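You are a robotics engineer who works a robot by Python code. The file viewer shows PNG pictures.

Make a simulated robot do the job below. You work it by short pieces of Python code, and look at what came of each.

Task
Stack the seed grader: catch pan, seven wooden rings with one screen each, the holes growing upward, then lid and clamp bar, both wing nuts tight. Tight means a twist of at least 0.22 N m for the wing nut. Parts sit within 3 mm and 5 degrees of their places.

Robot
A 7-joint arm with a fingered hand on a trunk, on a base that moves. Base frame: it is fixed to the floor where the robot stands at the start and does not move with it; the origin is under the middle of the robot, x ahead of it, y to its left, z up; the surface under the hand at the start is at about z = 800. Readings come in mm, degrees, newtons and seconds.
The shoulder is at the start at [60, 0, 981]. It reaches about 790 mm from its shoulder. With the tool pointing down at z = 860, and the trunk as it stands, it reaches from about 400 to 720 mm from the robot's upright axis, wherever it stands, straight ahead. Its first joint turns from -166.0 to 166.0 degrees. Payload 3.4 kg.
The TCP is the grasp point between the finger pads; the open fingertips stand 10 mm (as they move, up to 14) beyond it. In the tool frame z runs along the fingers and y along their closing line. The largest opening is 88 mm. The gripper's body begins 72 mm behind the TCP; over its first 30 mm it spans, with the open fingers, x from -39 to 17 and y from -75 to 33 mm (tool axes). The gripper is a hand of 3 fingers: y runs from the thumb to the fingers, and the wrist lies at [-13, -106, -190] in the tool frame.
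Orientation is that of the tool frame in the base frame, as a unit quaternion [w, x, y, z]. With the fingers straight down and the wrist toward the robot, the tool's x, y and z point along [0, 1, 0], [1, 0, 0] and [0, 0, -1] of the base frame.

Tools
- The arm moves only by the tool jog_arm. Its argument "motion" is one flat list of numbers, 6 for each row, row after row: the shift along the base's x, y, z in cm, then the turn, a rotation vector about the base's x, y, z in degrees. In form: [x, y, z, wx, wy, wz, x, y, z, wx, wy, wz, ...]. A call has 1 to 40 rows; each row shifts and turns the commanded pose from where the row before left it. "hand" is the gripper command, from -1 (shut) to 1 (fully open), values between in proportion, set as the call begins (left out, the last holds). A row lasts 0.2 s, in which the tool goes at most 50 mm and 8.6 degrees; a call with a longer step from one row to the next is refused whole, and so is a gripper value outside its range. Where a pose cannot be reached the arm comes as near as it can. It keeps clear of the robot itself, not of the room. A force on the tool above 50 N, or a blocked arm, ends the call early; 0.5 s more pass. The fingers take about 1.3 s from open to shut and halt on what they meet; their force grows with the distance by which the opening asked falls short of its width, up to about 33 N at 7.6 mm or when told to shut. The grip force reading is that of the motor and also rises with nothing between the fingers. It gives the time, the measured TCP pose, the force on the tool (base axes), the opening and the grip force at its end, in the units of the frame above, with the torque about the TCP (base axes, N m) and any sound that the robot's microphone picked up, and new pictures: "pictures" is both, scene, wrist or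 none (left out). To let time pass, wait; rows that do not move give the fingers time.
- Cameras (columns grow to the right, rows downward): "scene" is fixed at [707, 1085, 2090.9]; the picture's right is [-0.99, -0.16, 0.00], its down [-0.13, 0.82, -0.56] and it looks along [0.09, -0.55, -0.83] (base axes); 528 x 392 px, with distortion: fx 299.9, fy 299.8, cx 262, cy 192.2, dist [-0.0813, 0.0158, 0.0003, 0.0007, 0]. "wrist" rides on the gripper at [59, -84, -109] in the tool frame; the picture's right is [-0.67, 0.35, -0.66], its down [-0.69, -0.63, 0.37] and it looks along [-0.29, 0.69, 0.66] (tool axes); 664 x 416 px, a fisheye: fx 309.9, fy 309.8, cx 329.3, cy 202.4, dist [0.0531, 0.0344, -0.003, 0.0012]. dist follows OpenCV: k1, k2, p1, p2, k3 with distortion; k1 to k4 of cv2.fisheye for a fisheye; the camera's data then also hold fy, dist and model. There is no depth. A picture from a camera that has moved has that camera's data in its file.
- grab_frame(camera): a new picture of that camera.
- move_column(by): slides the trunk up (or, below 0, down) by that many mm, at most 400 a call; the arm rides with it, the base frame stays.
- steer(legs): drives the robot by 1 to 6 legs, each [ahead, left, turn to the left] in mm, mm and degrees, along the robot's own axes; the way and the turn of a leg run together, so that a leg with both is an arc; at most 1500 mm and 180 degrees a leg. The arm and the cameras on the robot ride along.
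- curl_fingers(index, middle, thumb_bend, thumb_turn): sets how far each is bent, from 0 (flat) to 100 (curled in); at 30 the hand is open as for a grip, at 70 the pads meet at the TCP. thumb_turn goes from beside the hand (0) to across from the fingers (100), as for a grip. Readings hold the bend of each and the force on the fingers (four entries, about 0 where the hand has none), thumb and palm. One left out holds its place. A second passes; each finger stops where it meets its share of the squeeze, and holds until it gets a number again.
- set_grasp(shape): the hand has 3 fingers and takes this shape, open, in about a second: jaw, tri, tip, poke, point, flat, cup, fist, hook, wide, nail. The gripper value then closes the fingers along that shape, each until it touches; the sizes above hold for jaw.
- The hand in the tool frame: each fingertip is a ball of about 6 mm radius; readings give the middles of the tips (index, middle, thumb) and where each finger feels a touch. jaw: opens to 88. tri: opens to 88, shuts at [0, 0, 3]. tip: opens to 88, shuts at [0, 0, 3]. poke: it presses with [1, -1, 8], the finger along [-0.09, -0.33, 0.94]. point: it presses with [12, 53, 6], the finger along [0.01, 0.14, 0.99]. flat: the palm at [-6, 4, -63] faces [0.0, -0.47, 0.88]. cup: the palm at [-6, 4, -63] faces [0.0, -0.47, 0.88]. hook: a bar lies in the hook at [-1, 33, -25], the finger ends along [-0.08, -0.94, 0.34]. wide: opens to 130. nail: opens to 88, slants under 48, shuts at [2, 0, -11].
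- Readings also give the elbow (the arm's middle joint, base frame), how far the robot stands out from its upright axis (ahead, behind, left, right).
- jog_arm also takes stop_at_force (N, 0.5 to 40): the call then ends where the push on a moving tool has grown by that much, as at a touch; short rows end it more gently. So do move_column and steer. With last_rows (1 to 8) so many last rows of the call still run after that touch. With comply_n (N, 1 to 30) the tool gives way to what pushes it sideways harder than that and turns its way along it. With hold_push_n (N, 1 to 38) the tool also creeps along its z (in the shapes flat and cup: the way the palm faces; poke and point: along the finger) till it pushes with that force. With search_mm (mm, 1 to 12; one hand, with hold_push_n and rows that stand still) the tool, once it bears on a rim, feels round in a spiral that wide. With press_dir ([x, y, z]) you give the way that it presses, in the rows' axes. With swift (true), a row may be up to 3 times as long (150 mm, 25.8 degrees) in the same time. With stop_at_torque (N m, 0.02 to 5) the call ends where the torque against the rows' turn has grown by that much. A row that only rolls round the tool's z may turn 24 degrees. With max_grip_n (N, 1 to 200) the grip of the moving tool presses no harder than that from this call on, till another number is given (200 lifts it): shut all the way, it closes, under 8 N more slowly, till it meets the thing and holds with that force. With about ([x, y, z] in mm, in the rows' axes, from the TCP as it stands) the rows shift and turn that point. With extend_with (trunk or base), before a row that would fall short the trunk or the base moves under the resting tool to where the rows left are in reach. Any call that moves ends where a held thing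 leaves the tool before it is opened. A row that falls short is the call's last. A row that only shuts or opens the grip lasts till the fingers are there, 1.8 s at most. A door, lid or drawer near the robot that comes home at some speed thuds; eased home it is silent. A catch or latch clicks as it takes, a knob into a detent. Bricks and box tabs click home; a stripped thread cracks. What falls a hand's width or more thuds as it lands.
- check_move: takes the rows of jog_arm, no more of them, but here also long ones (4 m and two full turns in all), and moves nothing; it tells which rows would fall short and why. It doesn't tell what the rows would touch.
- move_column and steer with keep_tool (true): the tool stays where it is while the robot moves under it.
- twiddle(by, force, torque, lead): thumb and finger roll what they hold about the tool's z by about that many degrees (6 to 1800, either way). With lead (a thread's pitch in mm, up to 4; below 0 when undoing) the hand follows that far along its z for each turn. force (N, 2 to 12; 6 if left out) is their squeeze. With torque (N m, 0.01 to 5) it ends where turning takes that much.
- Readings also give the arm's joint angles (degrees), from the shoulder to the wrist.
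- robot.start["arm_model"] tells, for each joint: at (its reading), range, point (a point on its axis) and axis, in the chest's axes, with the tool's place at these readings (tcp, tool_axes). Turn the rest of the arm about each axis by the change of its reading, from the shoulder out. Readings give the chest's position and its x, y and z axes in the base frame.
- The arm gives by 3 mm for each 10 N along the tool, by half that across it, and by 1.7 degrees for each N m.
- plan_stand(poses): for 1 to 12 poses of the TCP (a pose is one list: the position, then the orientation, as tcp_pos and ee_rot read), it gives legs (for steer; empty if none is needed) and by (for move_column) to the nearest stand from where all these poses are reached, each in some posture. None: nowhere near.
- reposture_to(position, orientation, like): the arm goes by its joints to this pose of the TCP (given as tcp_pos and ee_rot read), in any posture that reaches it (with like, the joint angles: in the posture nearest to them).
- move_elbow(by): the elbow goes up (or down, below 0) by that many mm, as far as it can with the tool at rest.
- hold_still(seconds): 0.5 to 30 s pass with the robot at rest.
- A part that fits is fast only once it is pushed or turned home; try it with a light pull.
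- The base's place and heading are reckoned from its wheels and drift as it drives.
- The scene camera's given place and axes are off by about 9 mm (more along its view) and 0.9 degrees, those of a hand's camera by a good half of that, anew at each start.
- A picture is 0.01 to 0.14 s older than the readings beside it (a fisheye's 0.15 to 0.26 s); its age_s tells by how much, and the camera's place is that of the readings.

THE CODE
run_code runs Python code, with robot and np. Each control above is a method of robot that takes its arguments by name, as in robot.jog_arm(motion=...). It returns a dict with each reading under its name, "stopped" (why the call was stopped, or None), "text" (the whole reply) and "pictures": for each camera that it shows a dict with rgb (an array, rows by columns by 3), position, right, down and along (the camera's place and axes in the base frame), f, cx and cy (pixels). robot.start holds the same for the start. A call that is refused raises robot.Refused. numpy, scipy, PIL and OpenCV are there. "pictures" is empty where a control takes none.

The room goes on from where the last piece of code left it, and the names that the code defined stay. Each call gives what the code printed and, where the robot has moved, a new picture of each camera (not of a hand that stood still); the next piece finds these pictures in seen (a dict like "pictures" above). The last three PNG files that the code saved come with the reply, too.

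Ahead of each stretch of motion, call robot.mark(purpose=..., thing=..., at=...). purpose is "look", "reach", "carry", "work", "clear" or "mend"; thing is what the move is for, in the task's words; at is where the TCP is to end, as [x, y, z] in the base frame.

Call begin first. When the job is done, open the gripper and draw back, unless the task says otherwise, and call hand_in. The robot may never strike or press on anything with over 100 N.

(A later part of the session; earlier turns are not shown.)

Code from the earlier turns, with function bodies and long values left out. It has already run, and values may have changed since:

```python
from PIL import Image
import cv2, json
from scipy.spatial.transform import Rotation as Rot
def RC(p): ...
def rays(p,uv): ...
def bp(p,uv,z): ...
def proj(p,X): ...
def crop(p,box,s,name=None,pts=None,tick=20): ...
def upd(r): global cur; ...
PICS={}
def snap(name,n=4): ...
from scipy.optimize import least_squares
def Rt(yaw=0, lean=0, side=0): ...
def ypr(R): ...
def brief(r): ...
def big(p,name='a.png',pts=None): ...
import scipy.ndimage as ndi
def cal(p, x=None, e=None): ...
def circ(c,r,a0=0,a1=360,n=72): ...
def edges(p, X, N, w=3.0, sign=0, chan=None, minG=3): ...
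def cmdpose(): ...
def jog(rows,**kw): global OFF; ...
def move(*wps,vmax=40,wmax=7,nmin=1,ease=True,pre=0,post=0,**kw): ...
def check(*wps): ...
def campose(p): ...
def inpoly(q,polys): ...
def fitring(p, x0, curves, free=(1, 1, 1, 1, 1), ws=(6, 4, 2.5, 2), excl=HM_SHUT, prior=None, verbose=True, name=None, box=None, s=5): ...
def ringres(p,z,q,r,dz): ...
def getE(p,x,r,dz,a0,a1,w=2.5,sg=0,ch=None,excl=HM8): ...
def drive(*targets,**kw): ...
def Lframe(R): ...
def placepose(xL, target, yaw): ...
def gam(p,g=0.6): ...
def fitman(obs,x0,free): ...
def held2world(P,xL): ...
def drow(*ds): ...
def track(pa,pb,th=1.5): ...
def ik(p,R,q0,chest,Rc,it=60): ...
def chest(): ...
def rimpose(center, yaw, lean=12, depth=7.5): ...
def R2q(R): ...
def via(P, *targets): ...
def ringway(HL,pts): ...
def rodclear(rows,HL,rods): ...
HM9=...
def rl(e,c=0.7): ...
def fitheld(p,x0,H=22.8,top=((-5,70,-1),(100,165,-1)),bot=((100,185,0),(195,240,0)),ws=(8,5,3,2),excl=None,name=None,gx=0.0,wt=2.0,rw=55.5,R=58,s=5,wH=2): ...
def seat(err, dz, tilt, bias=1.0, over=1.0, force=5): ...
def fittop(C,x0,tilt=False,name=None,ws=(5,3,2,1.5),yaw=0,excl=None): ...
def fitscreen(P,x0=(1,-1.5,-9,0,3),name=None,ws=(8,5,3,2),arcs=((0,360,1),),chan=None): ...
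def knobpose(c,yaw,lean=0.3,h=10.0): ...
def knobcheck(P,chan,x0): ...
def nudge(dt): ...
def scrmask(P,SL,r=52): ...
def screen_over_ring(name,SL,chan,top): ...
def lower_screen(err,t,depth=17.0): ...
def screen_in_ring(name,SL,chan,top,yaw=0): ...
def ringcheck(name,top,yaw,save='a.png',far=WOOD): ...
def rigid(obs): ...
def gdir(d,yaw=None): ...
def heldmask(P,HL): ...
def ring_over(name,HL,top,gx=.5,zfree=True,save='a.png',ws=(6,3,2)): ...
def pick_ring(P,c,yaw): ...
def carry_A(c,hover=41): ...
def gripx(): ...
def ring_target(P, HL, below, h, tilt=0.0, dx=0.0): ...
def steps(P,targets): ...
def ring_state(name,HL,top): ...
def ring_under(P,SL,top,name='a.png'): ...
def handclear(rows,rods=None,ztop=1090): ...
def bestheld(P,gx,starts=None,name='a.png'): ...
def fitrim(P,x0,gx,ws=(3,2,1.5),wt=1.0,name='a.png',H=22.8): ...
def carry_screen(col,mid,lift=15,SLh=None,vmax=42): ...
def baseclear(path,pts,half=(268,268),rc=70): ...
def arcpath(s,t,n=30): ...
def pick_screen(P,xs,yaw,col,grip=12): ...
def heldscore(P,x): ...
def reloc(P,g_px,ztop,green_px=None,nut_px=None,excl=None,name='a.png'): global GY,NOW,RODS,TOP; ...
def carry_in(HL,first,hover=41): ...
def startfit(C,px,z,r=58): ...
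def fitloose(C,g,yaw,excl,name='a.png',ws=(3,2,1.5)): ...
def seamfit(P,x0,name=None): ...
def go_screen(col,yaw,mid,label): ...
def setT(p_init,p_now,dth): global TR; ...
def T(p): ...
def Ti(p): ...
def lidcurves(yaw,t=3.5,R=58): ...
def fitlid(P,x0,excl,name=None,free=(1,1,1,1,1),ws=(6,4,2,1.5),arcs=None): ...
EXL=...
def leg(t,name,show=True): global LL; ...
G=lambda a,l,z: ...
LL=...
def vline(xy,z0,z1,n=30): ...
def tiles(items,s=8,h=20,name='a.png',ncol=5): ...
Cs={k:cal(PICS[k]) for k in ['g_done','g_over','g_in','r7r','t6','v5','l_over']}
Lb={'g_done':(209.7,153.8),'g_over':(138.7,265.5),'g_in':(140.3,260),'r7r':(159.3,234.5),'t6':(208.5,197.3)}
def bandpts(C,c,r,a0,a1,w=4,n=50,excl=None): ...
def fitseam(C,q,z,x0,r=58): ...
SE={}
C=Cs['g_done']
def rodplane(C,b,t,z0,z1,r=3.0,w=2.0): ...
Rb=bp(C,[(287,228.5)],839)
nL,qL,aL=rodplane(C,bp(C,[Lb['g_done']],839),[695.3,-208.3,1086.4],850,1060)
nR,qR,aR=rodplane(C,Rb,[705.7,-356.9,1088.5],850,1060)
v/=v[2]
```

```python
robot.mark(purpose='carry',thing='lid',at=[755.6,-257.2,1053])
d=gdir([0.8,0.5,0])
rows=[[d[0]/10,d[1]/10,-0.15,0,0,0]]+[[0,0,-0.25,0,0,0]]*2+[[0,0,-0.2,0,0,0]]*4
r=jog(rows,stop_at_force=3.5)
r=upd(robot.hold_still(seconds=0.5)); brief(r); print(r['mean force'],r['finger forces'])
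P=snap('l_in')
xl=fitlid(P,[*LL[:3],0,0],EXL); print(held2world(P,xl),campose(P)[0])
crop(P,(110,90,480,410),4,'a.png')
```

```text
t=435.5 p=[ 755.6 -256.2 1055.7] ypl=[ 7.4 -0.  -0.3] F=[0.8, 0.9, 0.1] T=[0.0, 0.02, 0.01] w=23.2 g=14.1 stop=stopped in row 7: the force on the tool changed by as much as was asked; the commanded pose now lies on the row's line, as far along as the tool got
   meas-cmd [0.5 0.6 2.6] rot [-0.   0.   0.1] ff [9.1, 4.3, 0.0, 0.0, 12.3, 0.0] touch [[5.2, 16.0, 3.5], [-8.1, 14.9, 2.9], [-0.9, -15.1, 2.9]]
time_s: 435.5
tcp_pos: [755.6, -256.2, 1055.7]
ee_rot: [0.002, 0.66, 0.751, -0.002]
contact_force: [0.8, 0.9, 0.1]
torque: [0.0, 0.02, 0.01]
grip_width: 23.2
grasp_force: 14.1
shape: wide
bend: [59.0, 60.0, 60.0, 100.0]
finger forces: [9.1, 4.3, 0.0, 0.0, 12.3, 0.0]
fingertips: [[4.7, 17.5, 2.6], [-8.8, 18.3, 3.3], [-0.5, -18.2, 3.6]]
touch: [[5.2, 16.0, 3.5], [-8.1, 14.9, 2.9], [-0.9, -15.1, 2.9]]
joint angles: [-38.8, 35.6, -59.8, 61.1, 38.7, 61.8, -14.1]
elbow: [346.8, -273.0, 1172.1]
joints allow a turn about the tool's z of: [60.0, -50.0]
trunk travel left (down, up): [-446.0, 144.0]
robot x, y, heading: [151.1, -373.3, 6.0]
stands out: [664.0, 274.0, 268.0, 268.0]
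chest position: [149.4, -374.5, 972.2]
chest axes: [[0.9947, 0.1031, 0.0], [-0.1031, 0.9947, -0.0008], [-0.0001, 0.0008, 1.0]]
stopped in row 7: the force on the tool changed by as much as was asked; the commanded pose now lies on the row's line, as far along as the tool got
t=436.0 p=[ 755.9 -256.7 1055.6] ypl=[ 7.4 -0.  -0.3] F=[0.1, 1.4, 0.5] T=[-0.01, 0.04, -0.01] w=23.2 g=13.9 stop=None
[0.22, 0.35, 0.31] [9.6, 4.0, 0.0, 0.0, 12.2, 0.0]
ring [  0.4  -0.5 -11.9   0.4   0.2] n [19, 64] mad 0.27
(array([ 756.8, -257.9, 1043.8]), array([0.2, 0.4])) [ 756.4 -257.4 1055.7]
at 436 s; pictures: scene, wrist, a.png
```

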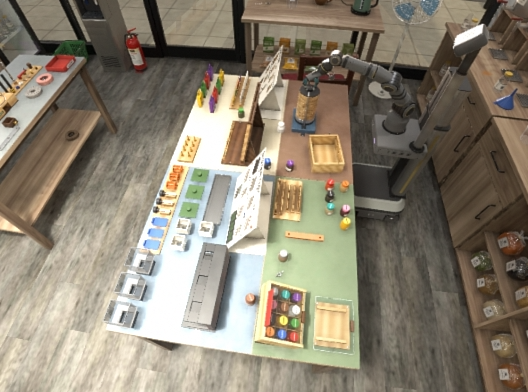

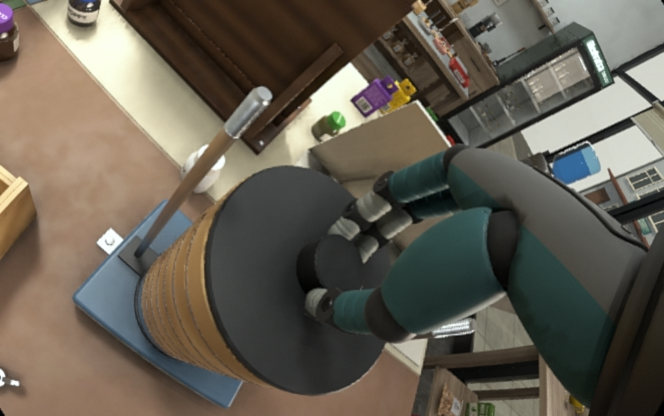

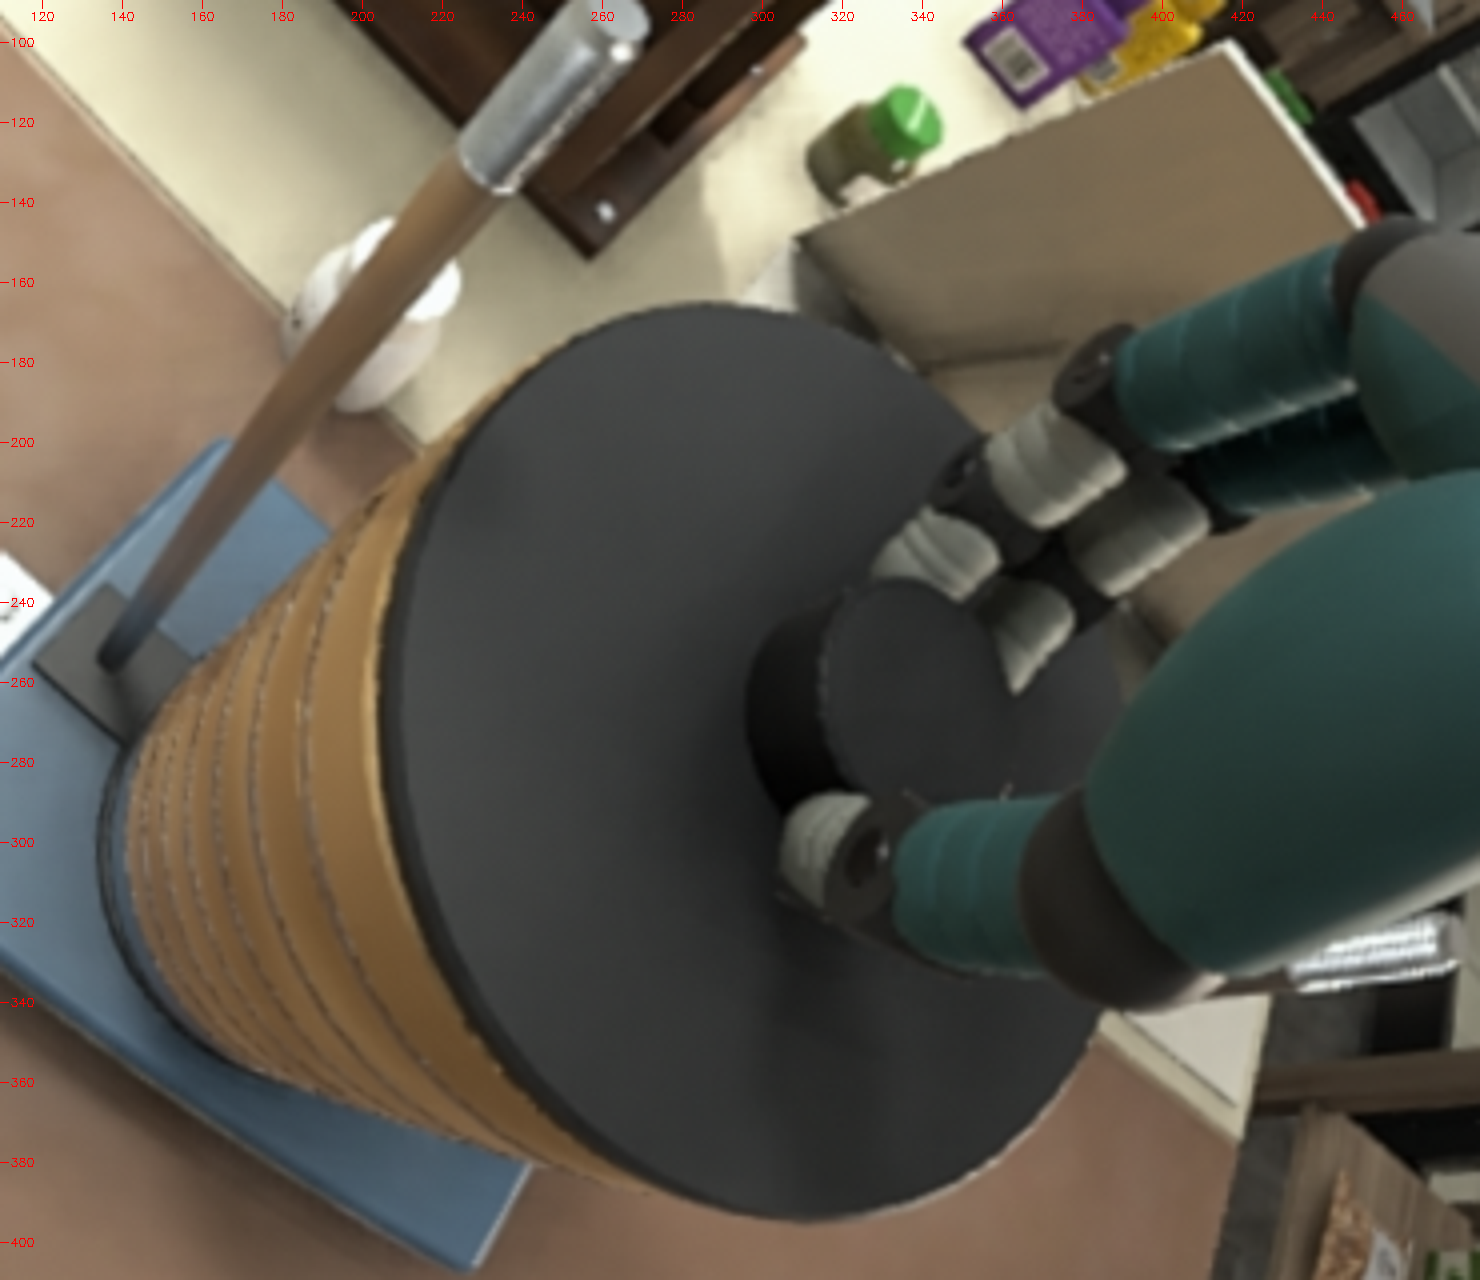

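```python
C=cal(P)
c=np.array([755,-257.3])
for i in range(1,7):
    z=1038-24*i+1
    def bandpts2(C,c,r,a0,a1,w=3,n=50):
        X=circ([*c],r,a0,a1,n); u=proj(C,X); tn=np.gradient(u,axis=0); tn/=np.linalg.norm(tn,axis=1)[:,None]; nn=np.c_[-tn[:,1],tn[:,0]]
        im=C['rgb'].astype(np.float32); ch=(im[...,0]-im[...,2])/(im[...,0]+im[...,2]+10)
        s=np.arange(-w,w+.01,.25); Q=u[:,None]+s[None,:,None]*nn[:,None]
        V=ndi.gaussian_filter1d(ndi.map_coordinates(ch,[Q[...,1],Q[...,0]],order=1,mode='nearest'),2,axis=1)
        V=ndi.gaussian_filter1d(V,1.0,axis=0)
        i=V.argmin(1); ok=(i>1)&(i<len(s)-2)
        return (u+s[i][:,None]*nn)[ok]
    for w in (3,2):
        q=bandpts2(C,[*c,z],58,112,195,w=w); c,m=fitseam(C,q,z,c)
    print(8-i,c.round(1),len(q),round(m,2)); c=c+[.7,0]
for t in (4,5,6):
    x=fitring(C,[756.8,-257.9,1043.8,0,0],[(58,0,245,400,1),(58,-t,100,215,1),(58,0,105,190,-1)],excl=EXL,ws=(3,2,1.5))
crop(P,(190,170,290,390),7,'a.png',tick=10)
```

```text
7 [ 756.5 -258.2] 4 0.02
6 [ 758.3 -256.8] 39 0.12
5 [ 758.6 -257. ] 41 0.14
4 [ 759.4 -256.9] 39 0.01
3 [ 760.5 -256.4] 32 0.18
2 [ 760.4 -257. ] 15 0.08
ring [ 757.  -258.  1043.6    0.3    0.3] n [15, 45, 15] mad 0.23
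ring [ 756.9 -257.9 1044.1    0.9    1.2] n [14, 45, 0] mad 0.21
ring [ 757.  -257.9 1044.5    1.6    2.3] n [14, 44, 31] mad 0.33
at 436 s; pictures: a.png
```

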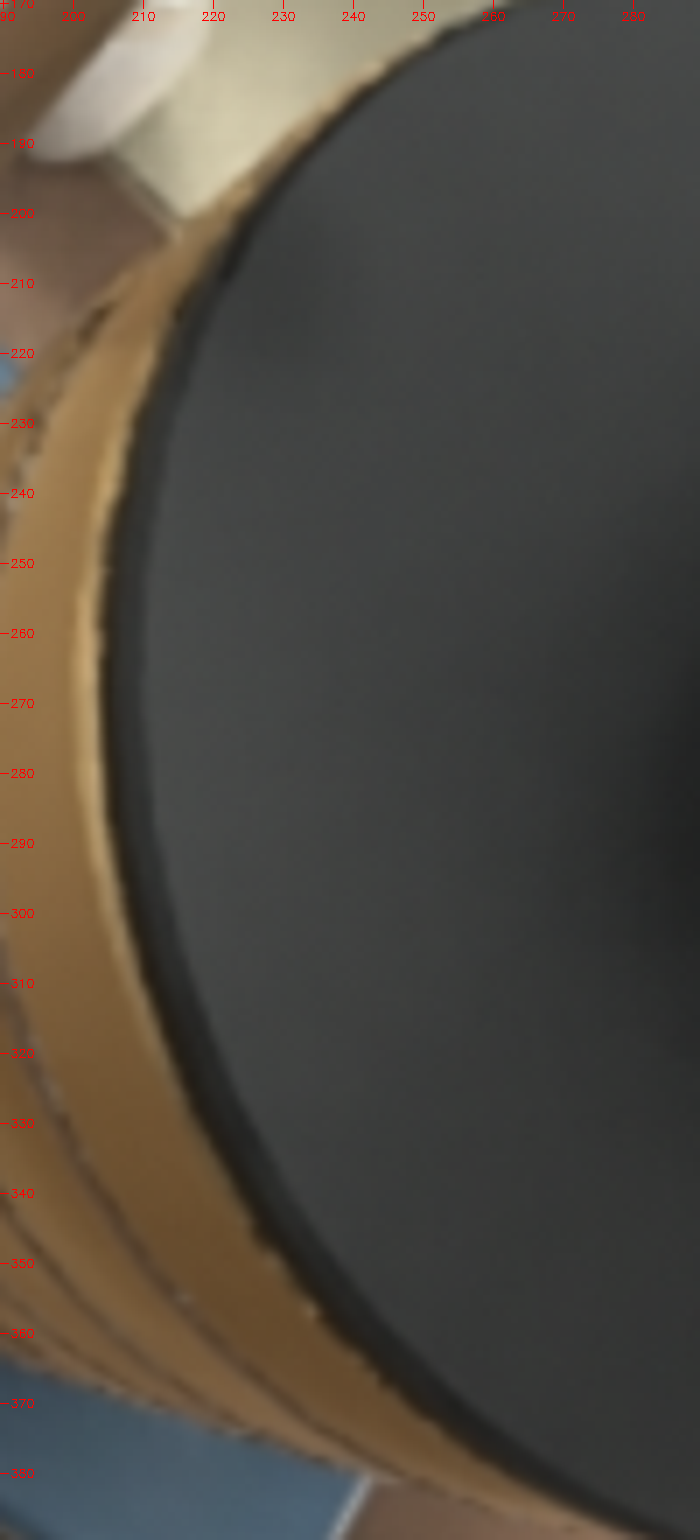

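```python
AX=np.array([761.3,-256.0]); GY=7.4
def GA(a,l,z): return np.array([*AX,0])+gdir([a,l,z])
p0,Ra=cmdpose()
R8=Rt(GY,9)
wps=[(p0+[0,0,20],Ra),(GA(-70,1,1080),Rt(GY,2)),(GA(-155,2,1055),Rt(GY,5)),(GA(-160,2,980),Rt(GY,8)),(GA(-152,2,929),R8)]
check(*wps)
```

```text
every row is in reach
fingertips at the last pose, as now bent (base frame): [[627.0, -268.0, 929.0], [629.0, -282.0, 929.0], [592.0, -279.0, 923.0]]
at 436 s; pictures: scene, wrist
```

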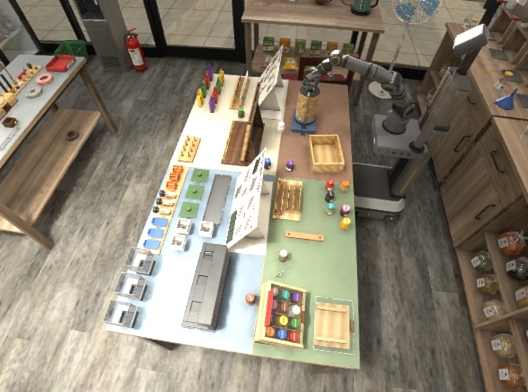

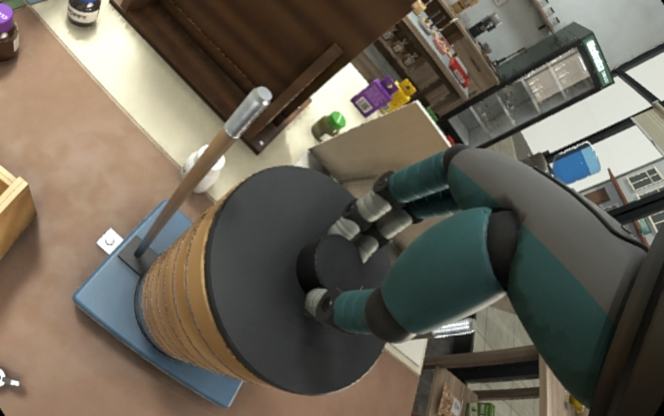

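```python
robot.mark(purpose='clear',thing='lid',at=[float(v) for v in GA(-152,2,929)])
r=move(*wps,vmax=32,pre=2,post=1,hand=1.0)
print(r['fingertips'],r['joint angles'],r['elbow'])
P=snap('sq0',6); big(P)
```

```text
t=441.9 p=[ 608.9 -275.5  927.3] ypl=[7.1 9.  0.3] F=[-0.1, 0.1, 0.0] T=[-0.02, -0.01, -0.02] w=130.2 g=0.1 stop=None
   meas-cmd [-1.4 -1.9 -1.7] rot [ 0.3  0.1 -0.3] ff [0.0, 0.0, 0.0, 0.0, 0.0, 0.0] touch None
[[5.8, 70.6, -11.6], [-9.7, 70.3, -10.2], [0.0, -71.0, -12.8]] [-56.4, -12.6, -45.5, 130.5, -49.5, 17.8, 49.0] [214.1, -408.0, 1234.5]
at 442 s; pictures: scene, wrist, a.png
```

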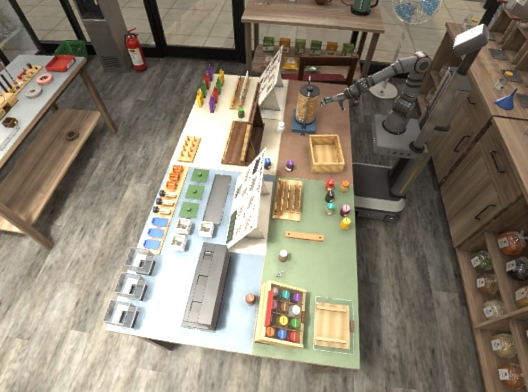

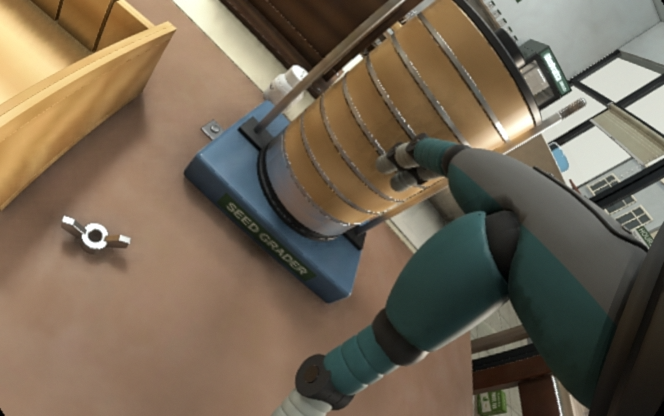

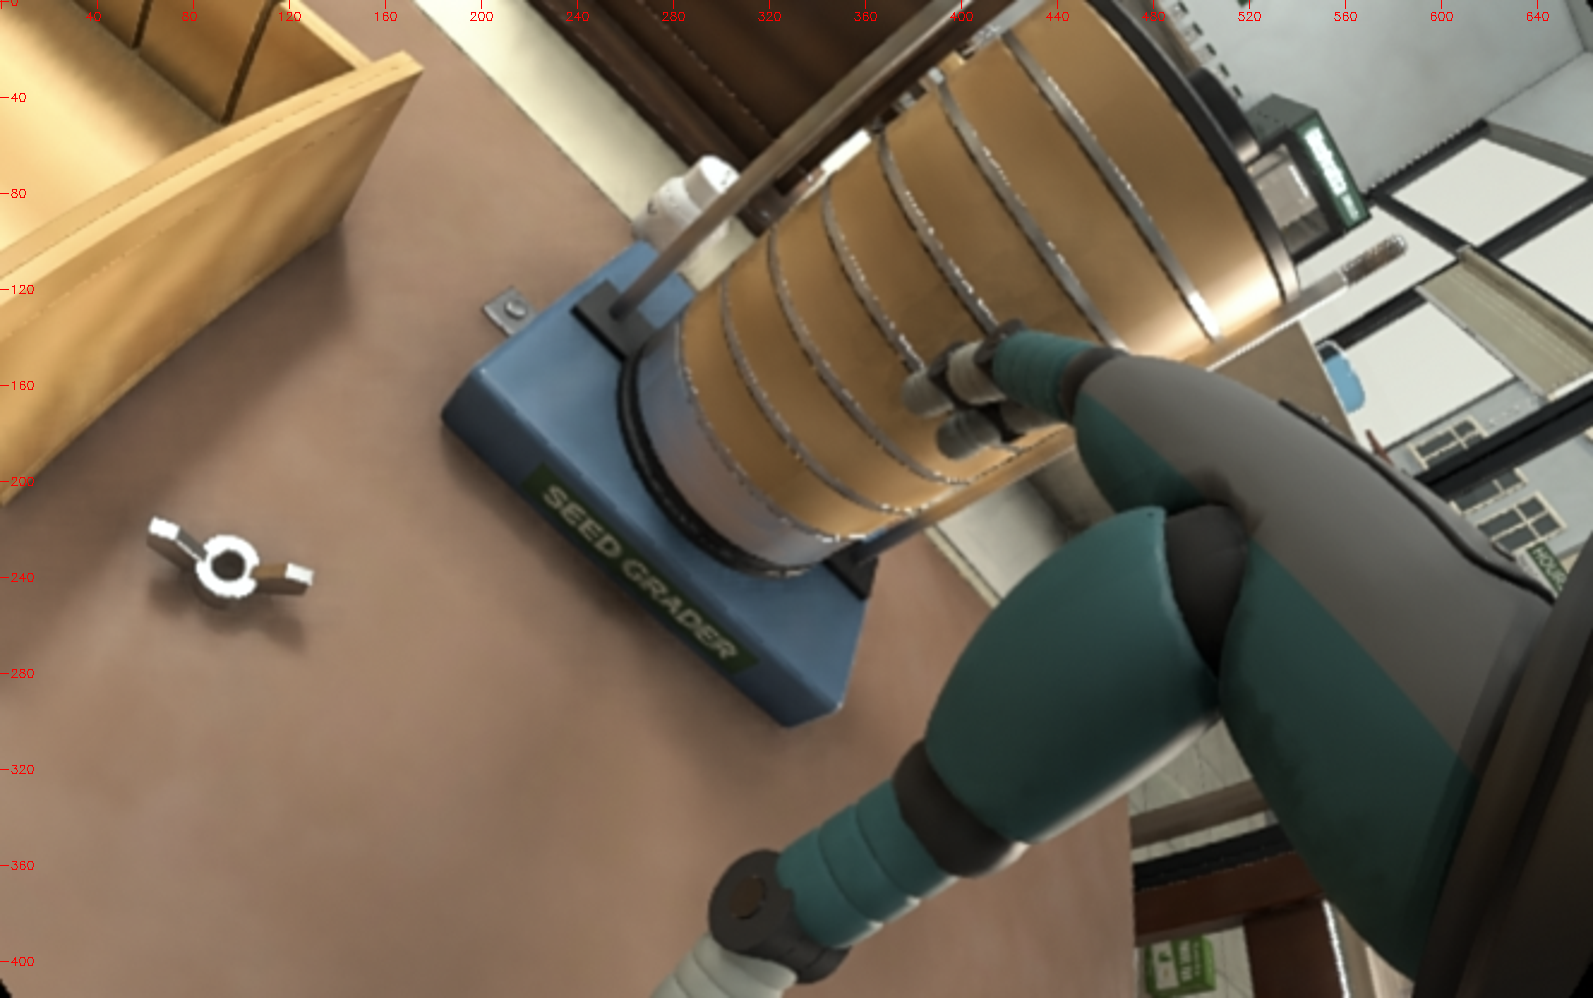

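```python
crop(P,(230,0,420,150),9,'a.png',tick=10)
crop(P,(230,100,440,260),8,'b.png',tick=10)
crop(P,(400,0,600,160),8,'c.png',tick=10)
```

```text
at 442 s; pictures: a.png, b.png, c.png
```

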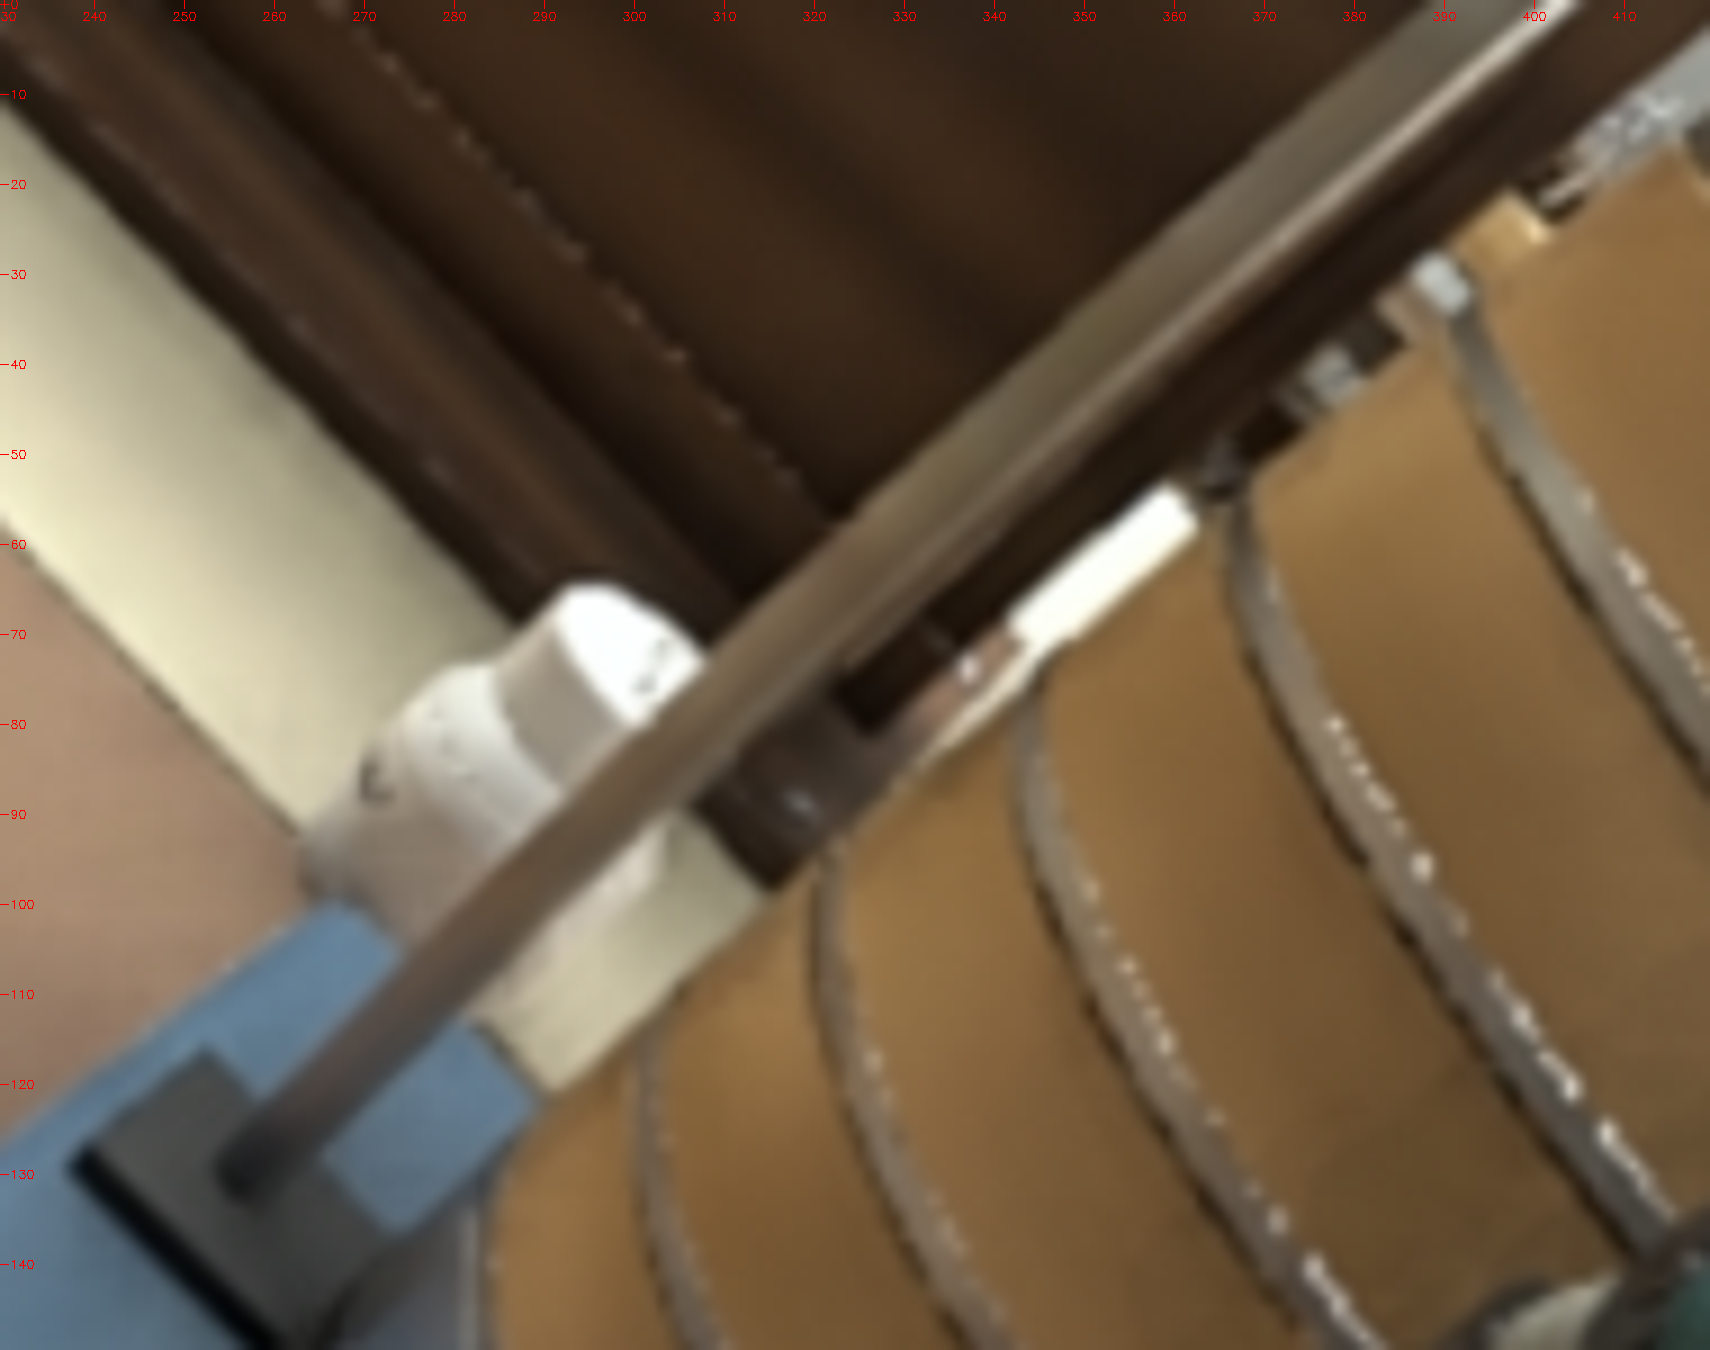

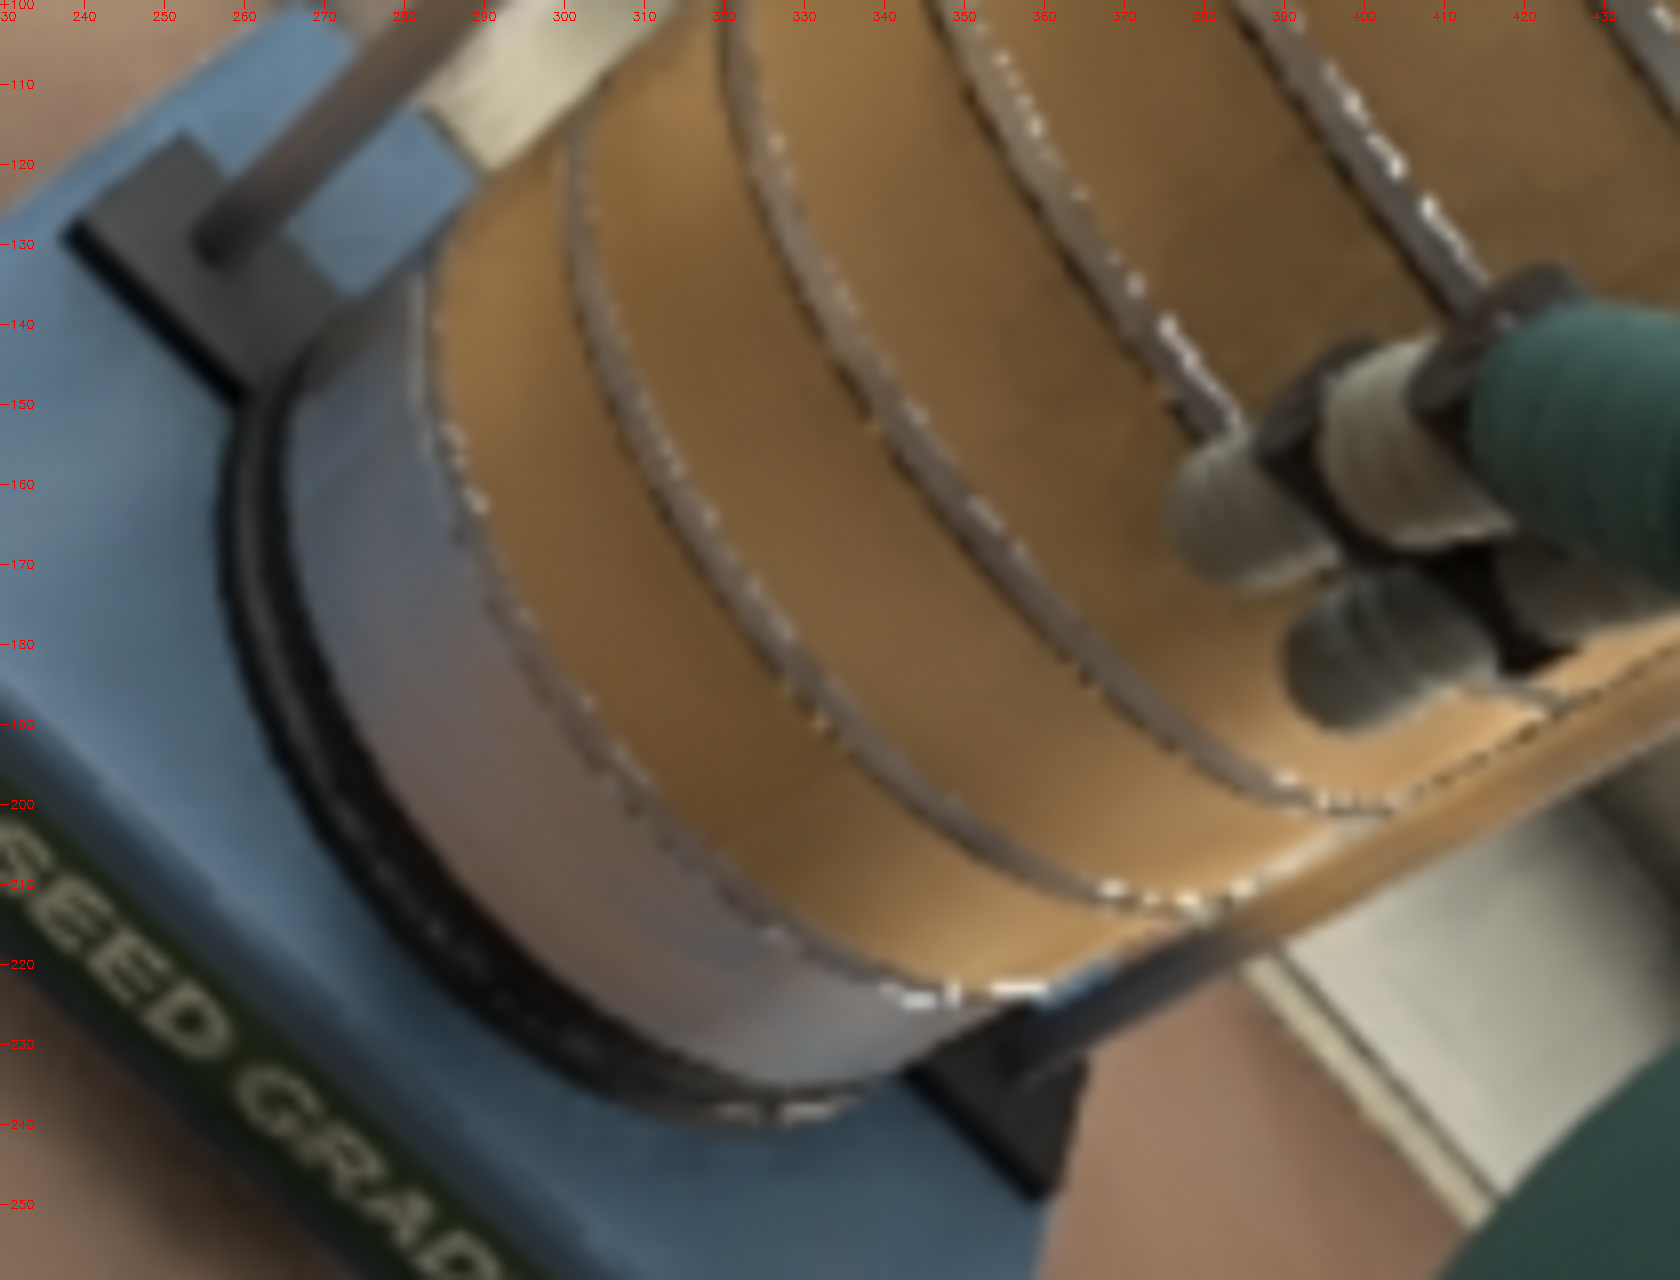

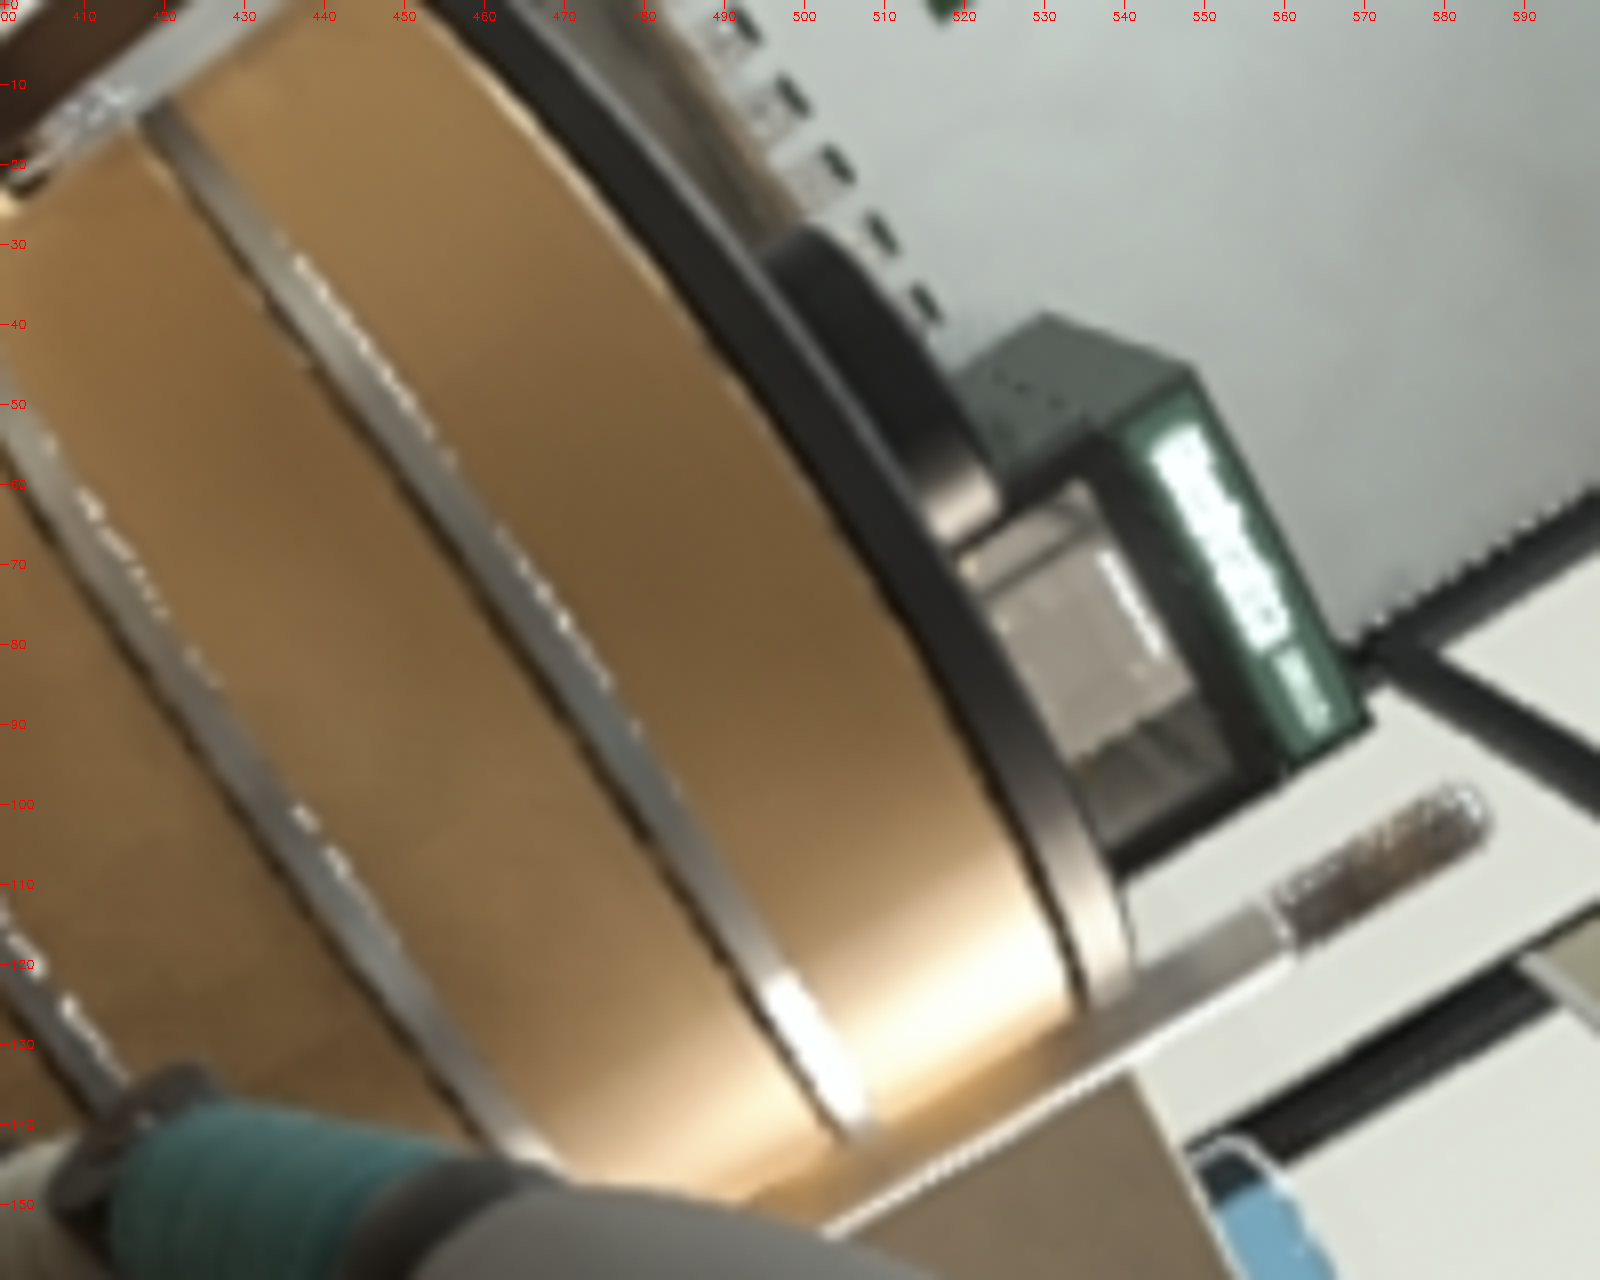

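```python
def pano(C,az0,az1,t0,t1,sa=30,st=700,name=None):
    az=np.radians(az1-(np.arange(int((az1-az0)*sa))+.5)/sa); t=t1-(np.arange(int((t1-t0)*st))+.5)/st
    A,Tt=np.meshgrid(az,t); X=C['position']+200*np.stack([np.cos(A),np.sin(A),Tt],-1)
    uv=proj(C,X).astype(np.float32); im=cv2.remap(np.ascontiguousarray(C['rgb']),uv[...,0],uv[...,1],cv2.INTER_CUBIC)
    if name:
        o=im.copy()
        for a in range(int(np.ceil(az0)),int(az1)+1):
            c=int((az1-a)*sa)
            for y in range(0,o.shape[0],100): cv2.line(o,(c,y),(c,y+(8 if a%5==0 else 3)),(255,0,0),1)
            if a%5==0: cv2.putText(o,str(a),(c-10,22),0,0.45,(255,0,0),1)
        for tt in np.arange(np.ceil(t0*10)/10,t1,.1): cv2.putText(o,'%.1f'%tt,(2,int((t1-tt)*st)+4),0,0.45,(255,0,0),1)
        Image.fromarray(o).save(name)
    return im
C=cal(P); print(C['position'])
im=pano(C,-30,17,-1.05,0.32,sa=30,st=1000,name='a.png')
```

```text
[ 507.2 -225.2 1017.3]
at 442 s; pictures: a.png
```

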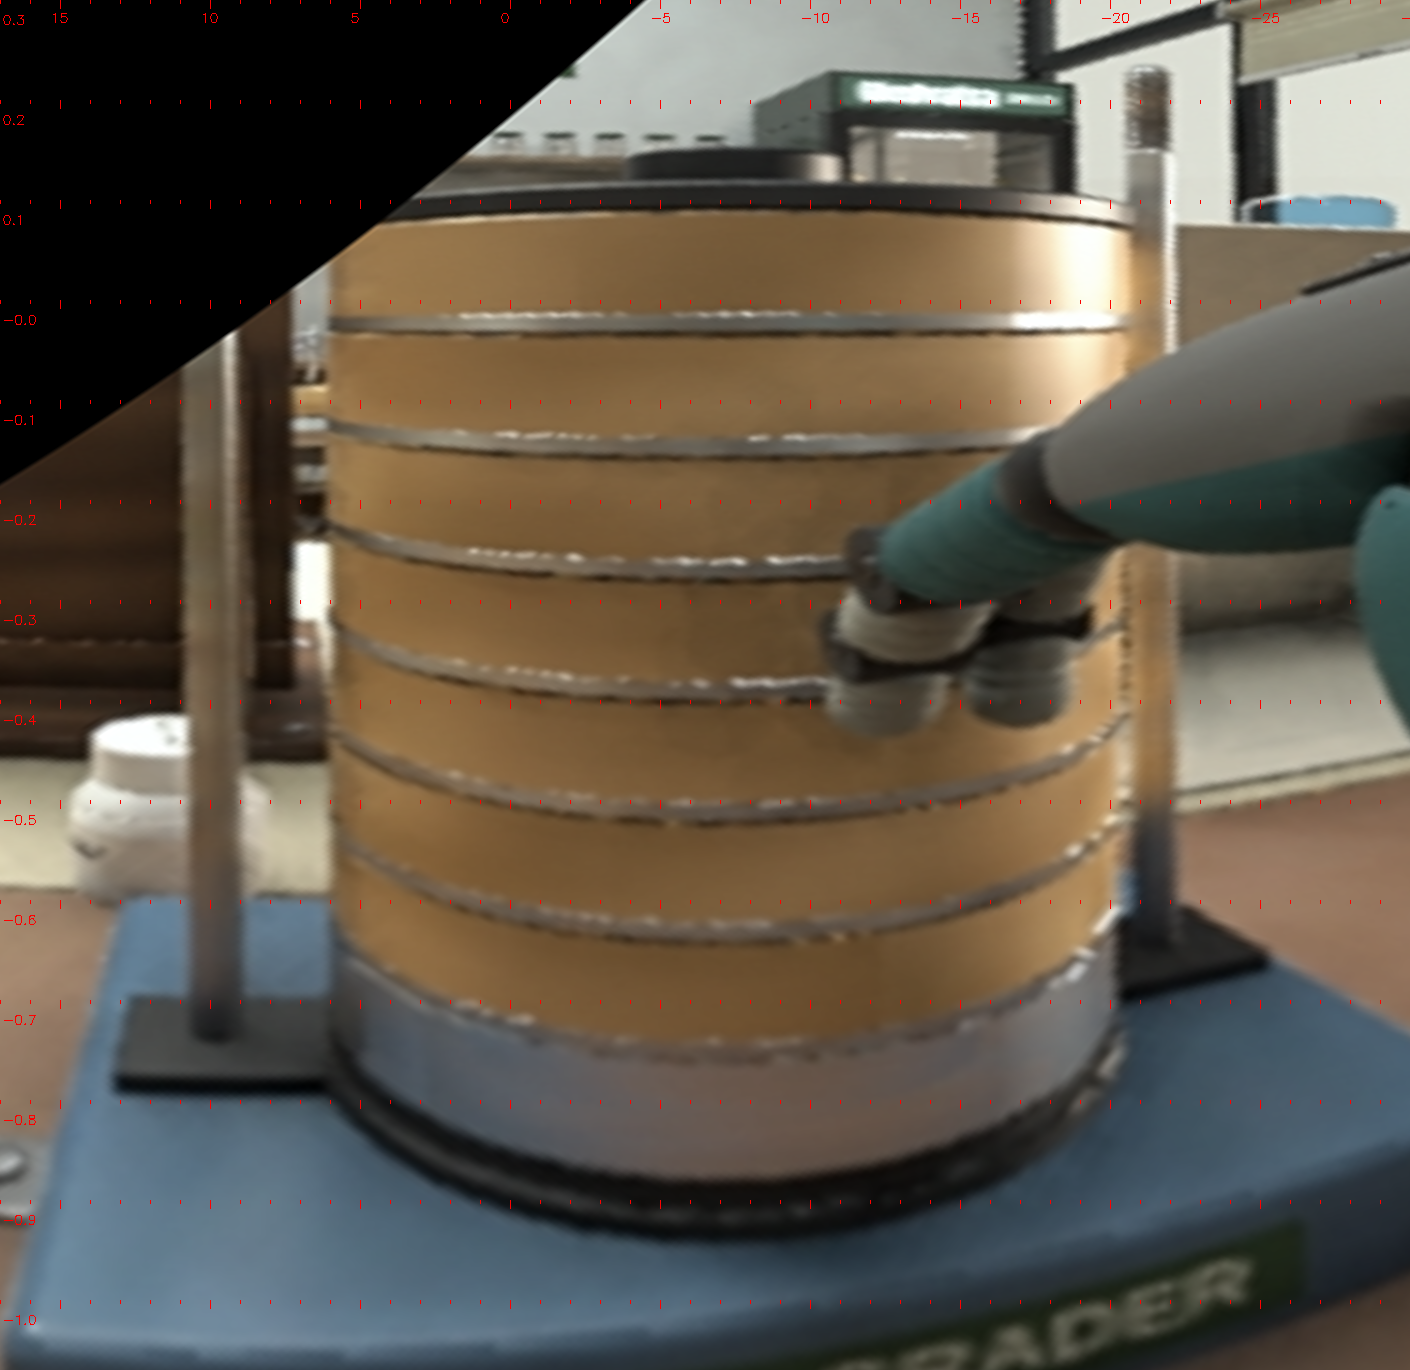

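```python
def recam(C,dR=np.eye(3),pos=None):
    q=dict(C); R=dR@RC(C); q['right'],q['down'],q['along']=R.T
    if pos is not None: q['position']=np.array(pos,float)
    return q
def darkpts(C,c,r,a0,a1,w=3,n=60,excl=None):
    X=circ([*c],r,a0,a1,n); u=proj(C,X); tn=np.gradient(u,axis=0); tn/=np.linalg.norm(tn,axis=1)[:,None]; nn=np.c_[-tn[:,1],tn[:,0]]
    up=proj(C,X+[0,0,1])-u; nn*=np.sign((nn*up).sum(1))[:,None]
    ch=C['rgb'].astype(np.float32)[...,0]
    s=np.arange(-w,w+.01,.125); Q=u[:,None]+s[None,:,None]*nn[:,None]
    V=ndi.gaussian_filter1d(ndi.map_coordinates(ch,[Q[...,1],Q[...,0]],order=3,mode='nearest'),3,axis=1)
    i=V.argmin(1); ok=(i>1)&(i<len(s)-2); q=u+s[i][:,None]*nn
    if excl is not None: ok&=~inpoly(q,excl)
    return q[ok]
HW=np.array([(372,150),(420,126),(455,140),(664,200),(664,416),(440,416),(440,186),(390,197),(372,172)])
def stackfit(P,ax,name=None,S=149.6,excl=HW):
    C=cal(P); e=gdir([0,1,0]); L=np.array([*ax,0])+e*S/2; Rr=np.array([*ax,0])-e*S/2
    # y: rotvec(3) of the camera, shift(3); rods' edges, plate's corners and the cradle are the fixed things
    y=np.zeros(6)
    def cam(y): return recam(C,Rot.from_rotvec(np.radians(y[:3])).as_matrix(),C['position']+y[3:])
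    for w in (4,2.5,1.5):
        K=cam(y); E=[]
        for c,sg,z0,z1 in [(L,1,845,1005),(L,-1,845,1005),(Rr,-1,850,900),(Rr,-1,1022,1064),(Rr,1,1046,1064)]:
            v=c-K['position']; s=np.cross([0,0,1],v); s/=np.linalg.norm(s)
            X=np.array([c+s*sg*3.8+[0,0,z] for z in np.linspace(z0,z1,max(8,int((z1-z0)/3)))])
            q,ok=edges(K,X,np.tile(sg*s,(len(X),1)),w,0,None,3); E.append((c,sg,q))
        q0,_=edges(K,circ([*ax,834],59,130,215,40),circ([0,0,0],1,130,215,40),w,1,None,3)
        def f(y):
            K=cam(y[:6]); o=[]
            for c,sg,q in E:
                d=rays(K,q); v=c[:2]-K['position'][:2]; D=np.linalg.norm(v)
                o.append((np.arctan2(d[:,1],d[:,0])-np.arctan2(v[1],v[0])-sg*y[6]/D)*310*np.hypot(d[:,0],d[:,1]))
            B=bp(K,q0,834); o.append((np.hypot(B[:,0]-ax[0],B[:,1]-ax[1])-59)*0.9)
            o.append(y[:6]/np.array([1,1,.3,6,6,6])*.3)
            return np.concatenate(o)
        so=least_squares(f,np.r_[y,3.8],loss='cauchy',f_scale=.4); y=so.x[:6]
    K=cam(y); print('cam corr',y.round(2),'rod r',so.x[6].round(2),'mad',np.median(np.abs(so.fun)).round(2))
    return K,np.vstack([q for c,sg,q in E]+[q0])
K,pts=stackfit(P,AX)
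def seams(K,ax,z7=1013.8,a0=-5,excl=HW,name=None,pts=None):
    out={}; al=[]
    for k in range(1,7):
        z=z7-24*k; c=np.array(ax)+gdir([a0*(8-k)/8,0,0])[:2]
        for w in (3,2,1.5):
            q=darkpts(K,[*c,z],58,112,232,w=w,excl=excl); 
            def f(y):
                d=rays(K,q); o=K['position']; h=np.hypot(d[:,0],d[:,1]); u=d[:,:2]/h[:,None]; v=y-o[:2]; b=u@v
                D=b-np.sqrt(np.maximum(58**2-(v@v-b*b),1)); return (np.arctan2(z-o[2],D)-np.arctan2(d[:,2],h))*310
            so=least_squares(f,c,loss='cauchy',f_scale=.3); c=so.x
        out[7-k]=gdir([*(c-ax),0],-GY)[:2]; al.append(q)
    print({k:v.round(1).tolist() for k,v in out.items()})
    if name: crop(K,(220,0,600,270),4.5,name,np.vstack(al+([pts] if pts is not None else [])))
    return out
print(K['position'])
for z7 in (1013.5,1014.2,1015): S0=seams(K,AX,z7,name='a.png',pts=pts)
q=darkpts(K,[*(AX-[6,1]),1014.5],58,150,200,w=4); d=rays(K,q); print('z of top seam',np.median(K['position'][2]+d[:,2]/np.hypot(d[:,0],d[:,1])*198))
```

```text
cam corr [ 0.3  0.7 -0.9 -1.5  3.6  5.4] rod r 3.97 mad 0.16
[ 505.7 -221.6 1022.7]
Traceback (most recent call last):
  File "code210", line 54, in <module>
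    for z7 in (1013.5,1014.2,1015): S0=seams(K,AX,z7,name='a.png',pts=pts)
                                       ~~~~~^^^^^^^^^^^^^^^^^^^^^^^^^^^^^^
  File "code210", line 44, in seams
    q=darkpts(K,[*c,z],58,112,232,w=w,excl=excl);
  File "code210", line 12, in darkpts
    if excl is not None: ok&=~inpoly(q,excl)
                              ~~~~~~^^^^^^^^
  File "code23", line 14, in inpoly
    for P in polys: m|=np.array([cv2.pointPolygonTest(np.array(P,np.float32),(float(a),float(b)),False)>=0 for a,b in q],bool)
                                 ~~~~~~~~~~~~~~~~~~~~^^^^^^^^^^^^^^^^^^^^^^^^^^^^^^^^^^^^^^^^^^^^^^^^^^
cv2.error: OpenCV(4.12.0) /io/opencv/modules/imgproc/src/geometry.cpp:105: error: (-215:Assertion failed) total >= 0 && (depth == CV_32S || depth == CV_32F) in function 'pointPolygonTest'
at 442 s; pictures: none, as the robot has not moved
```

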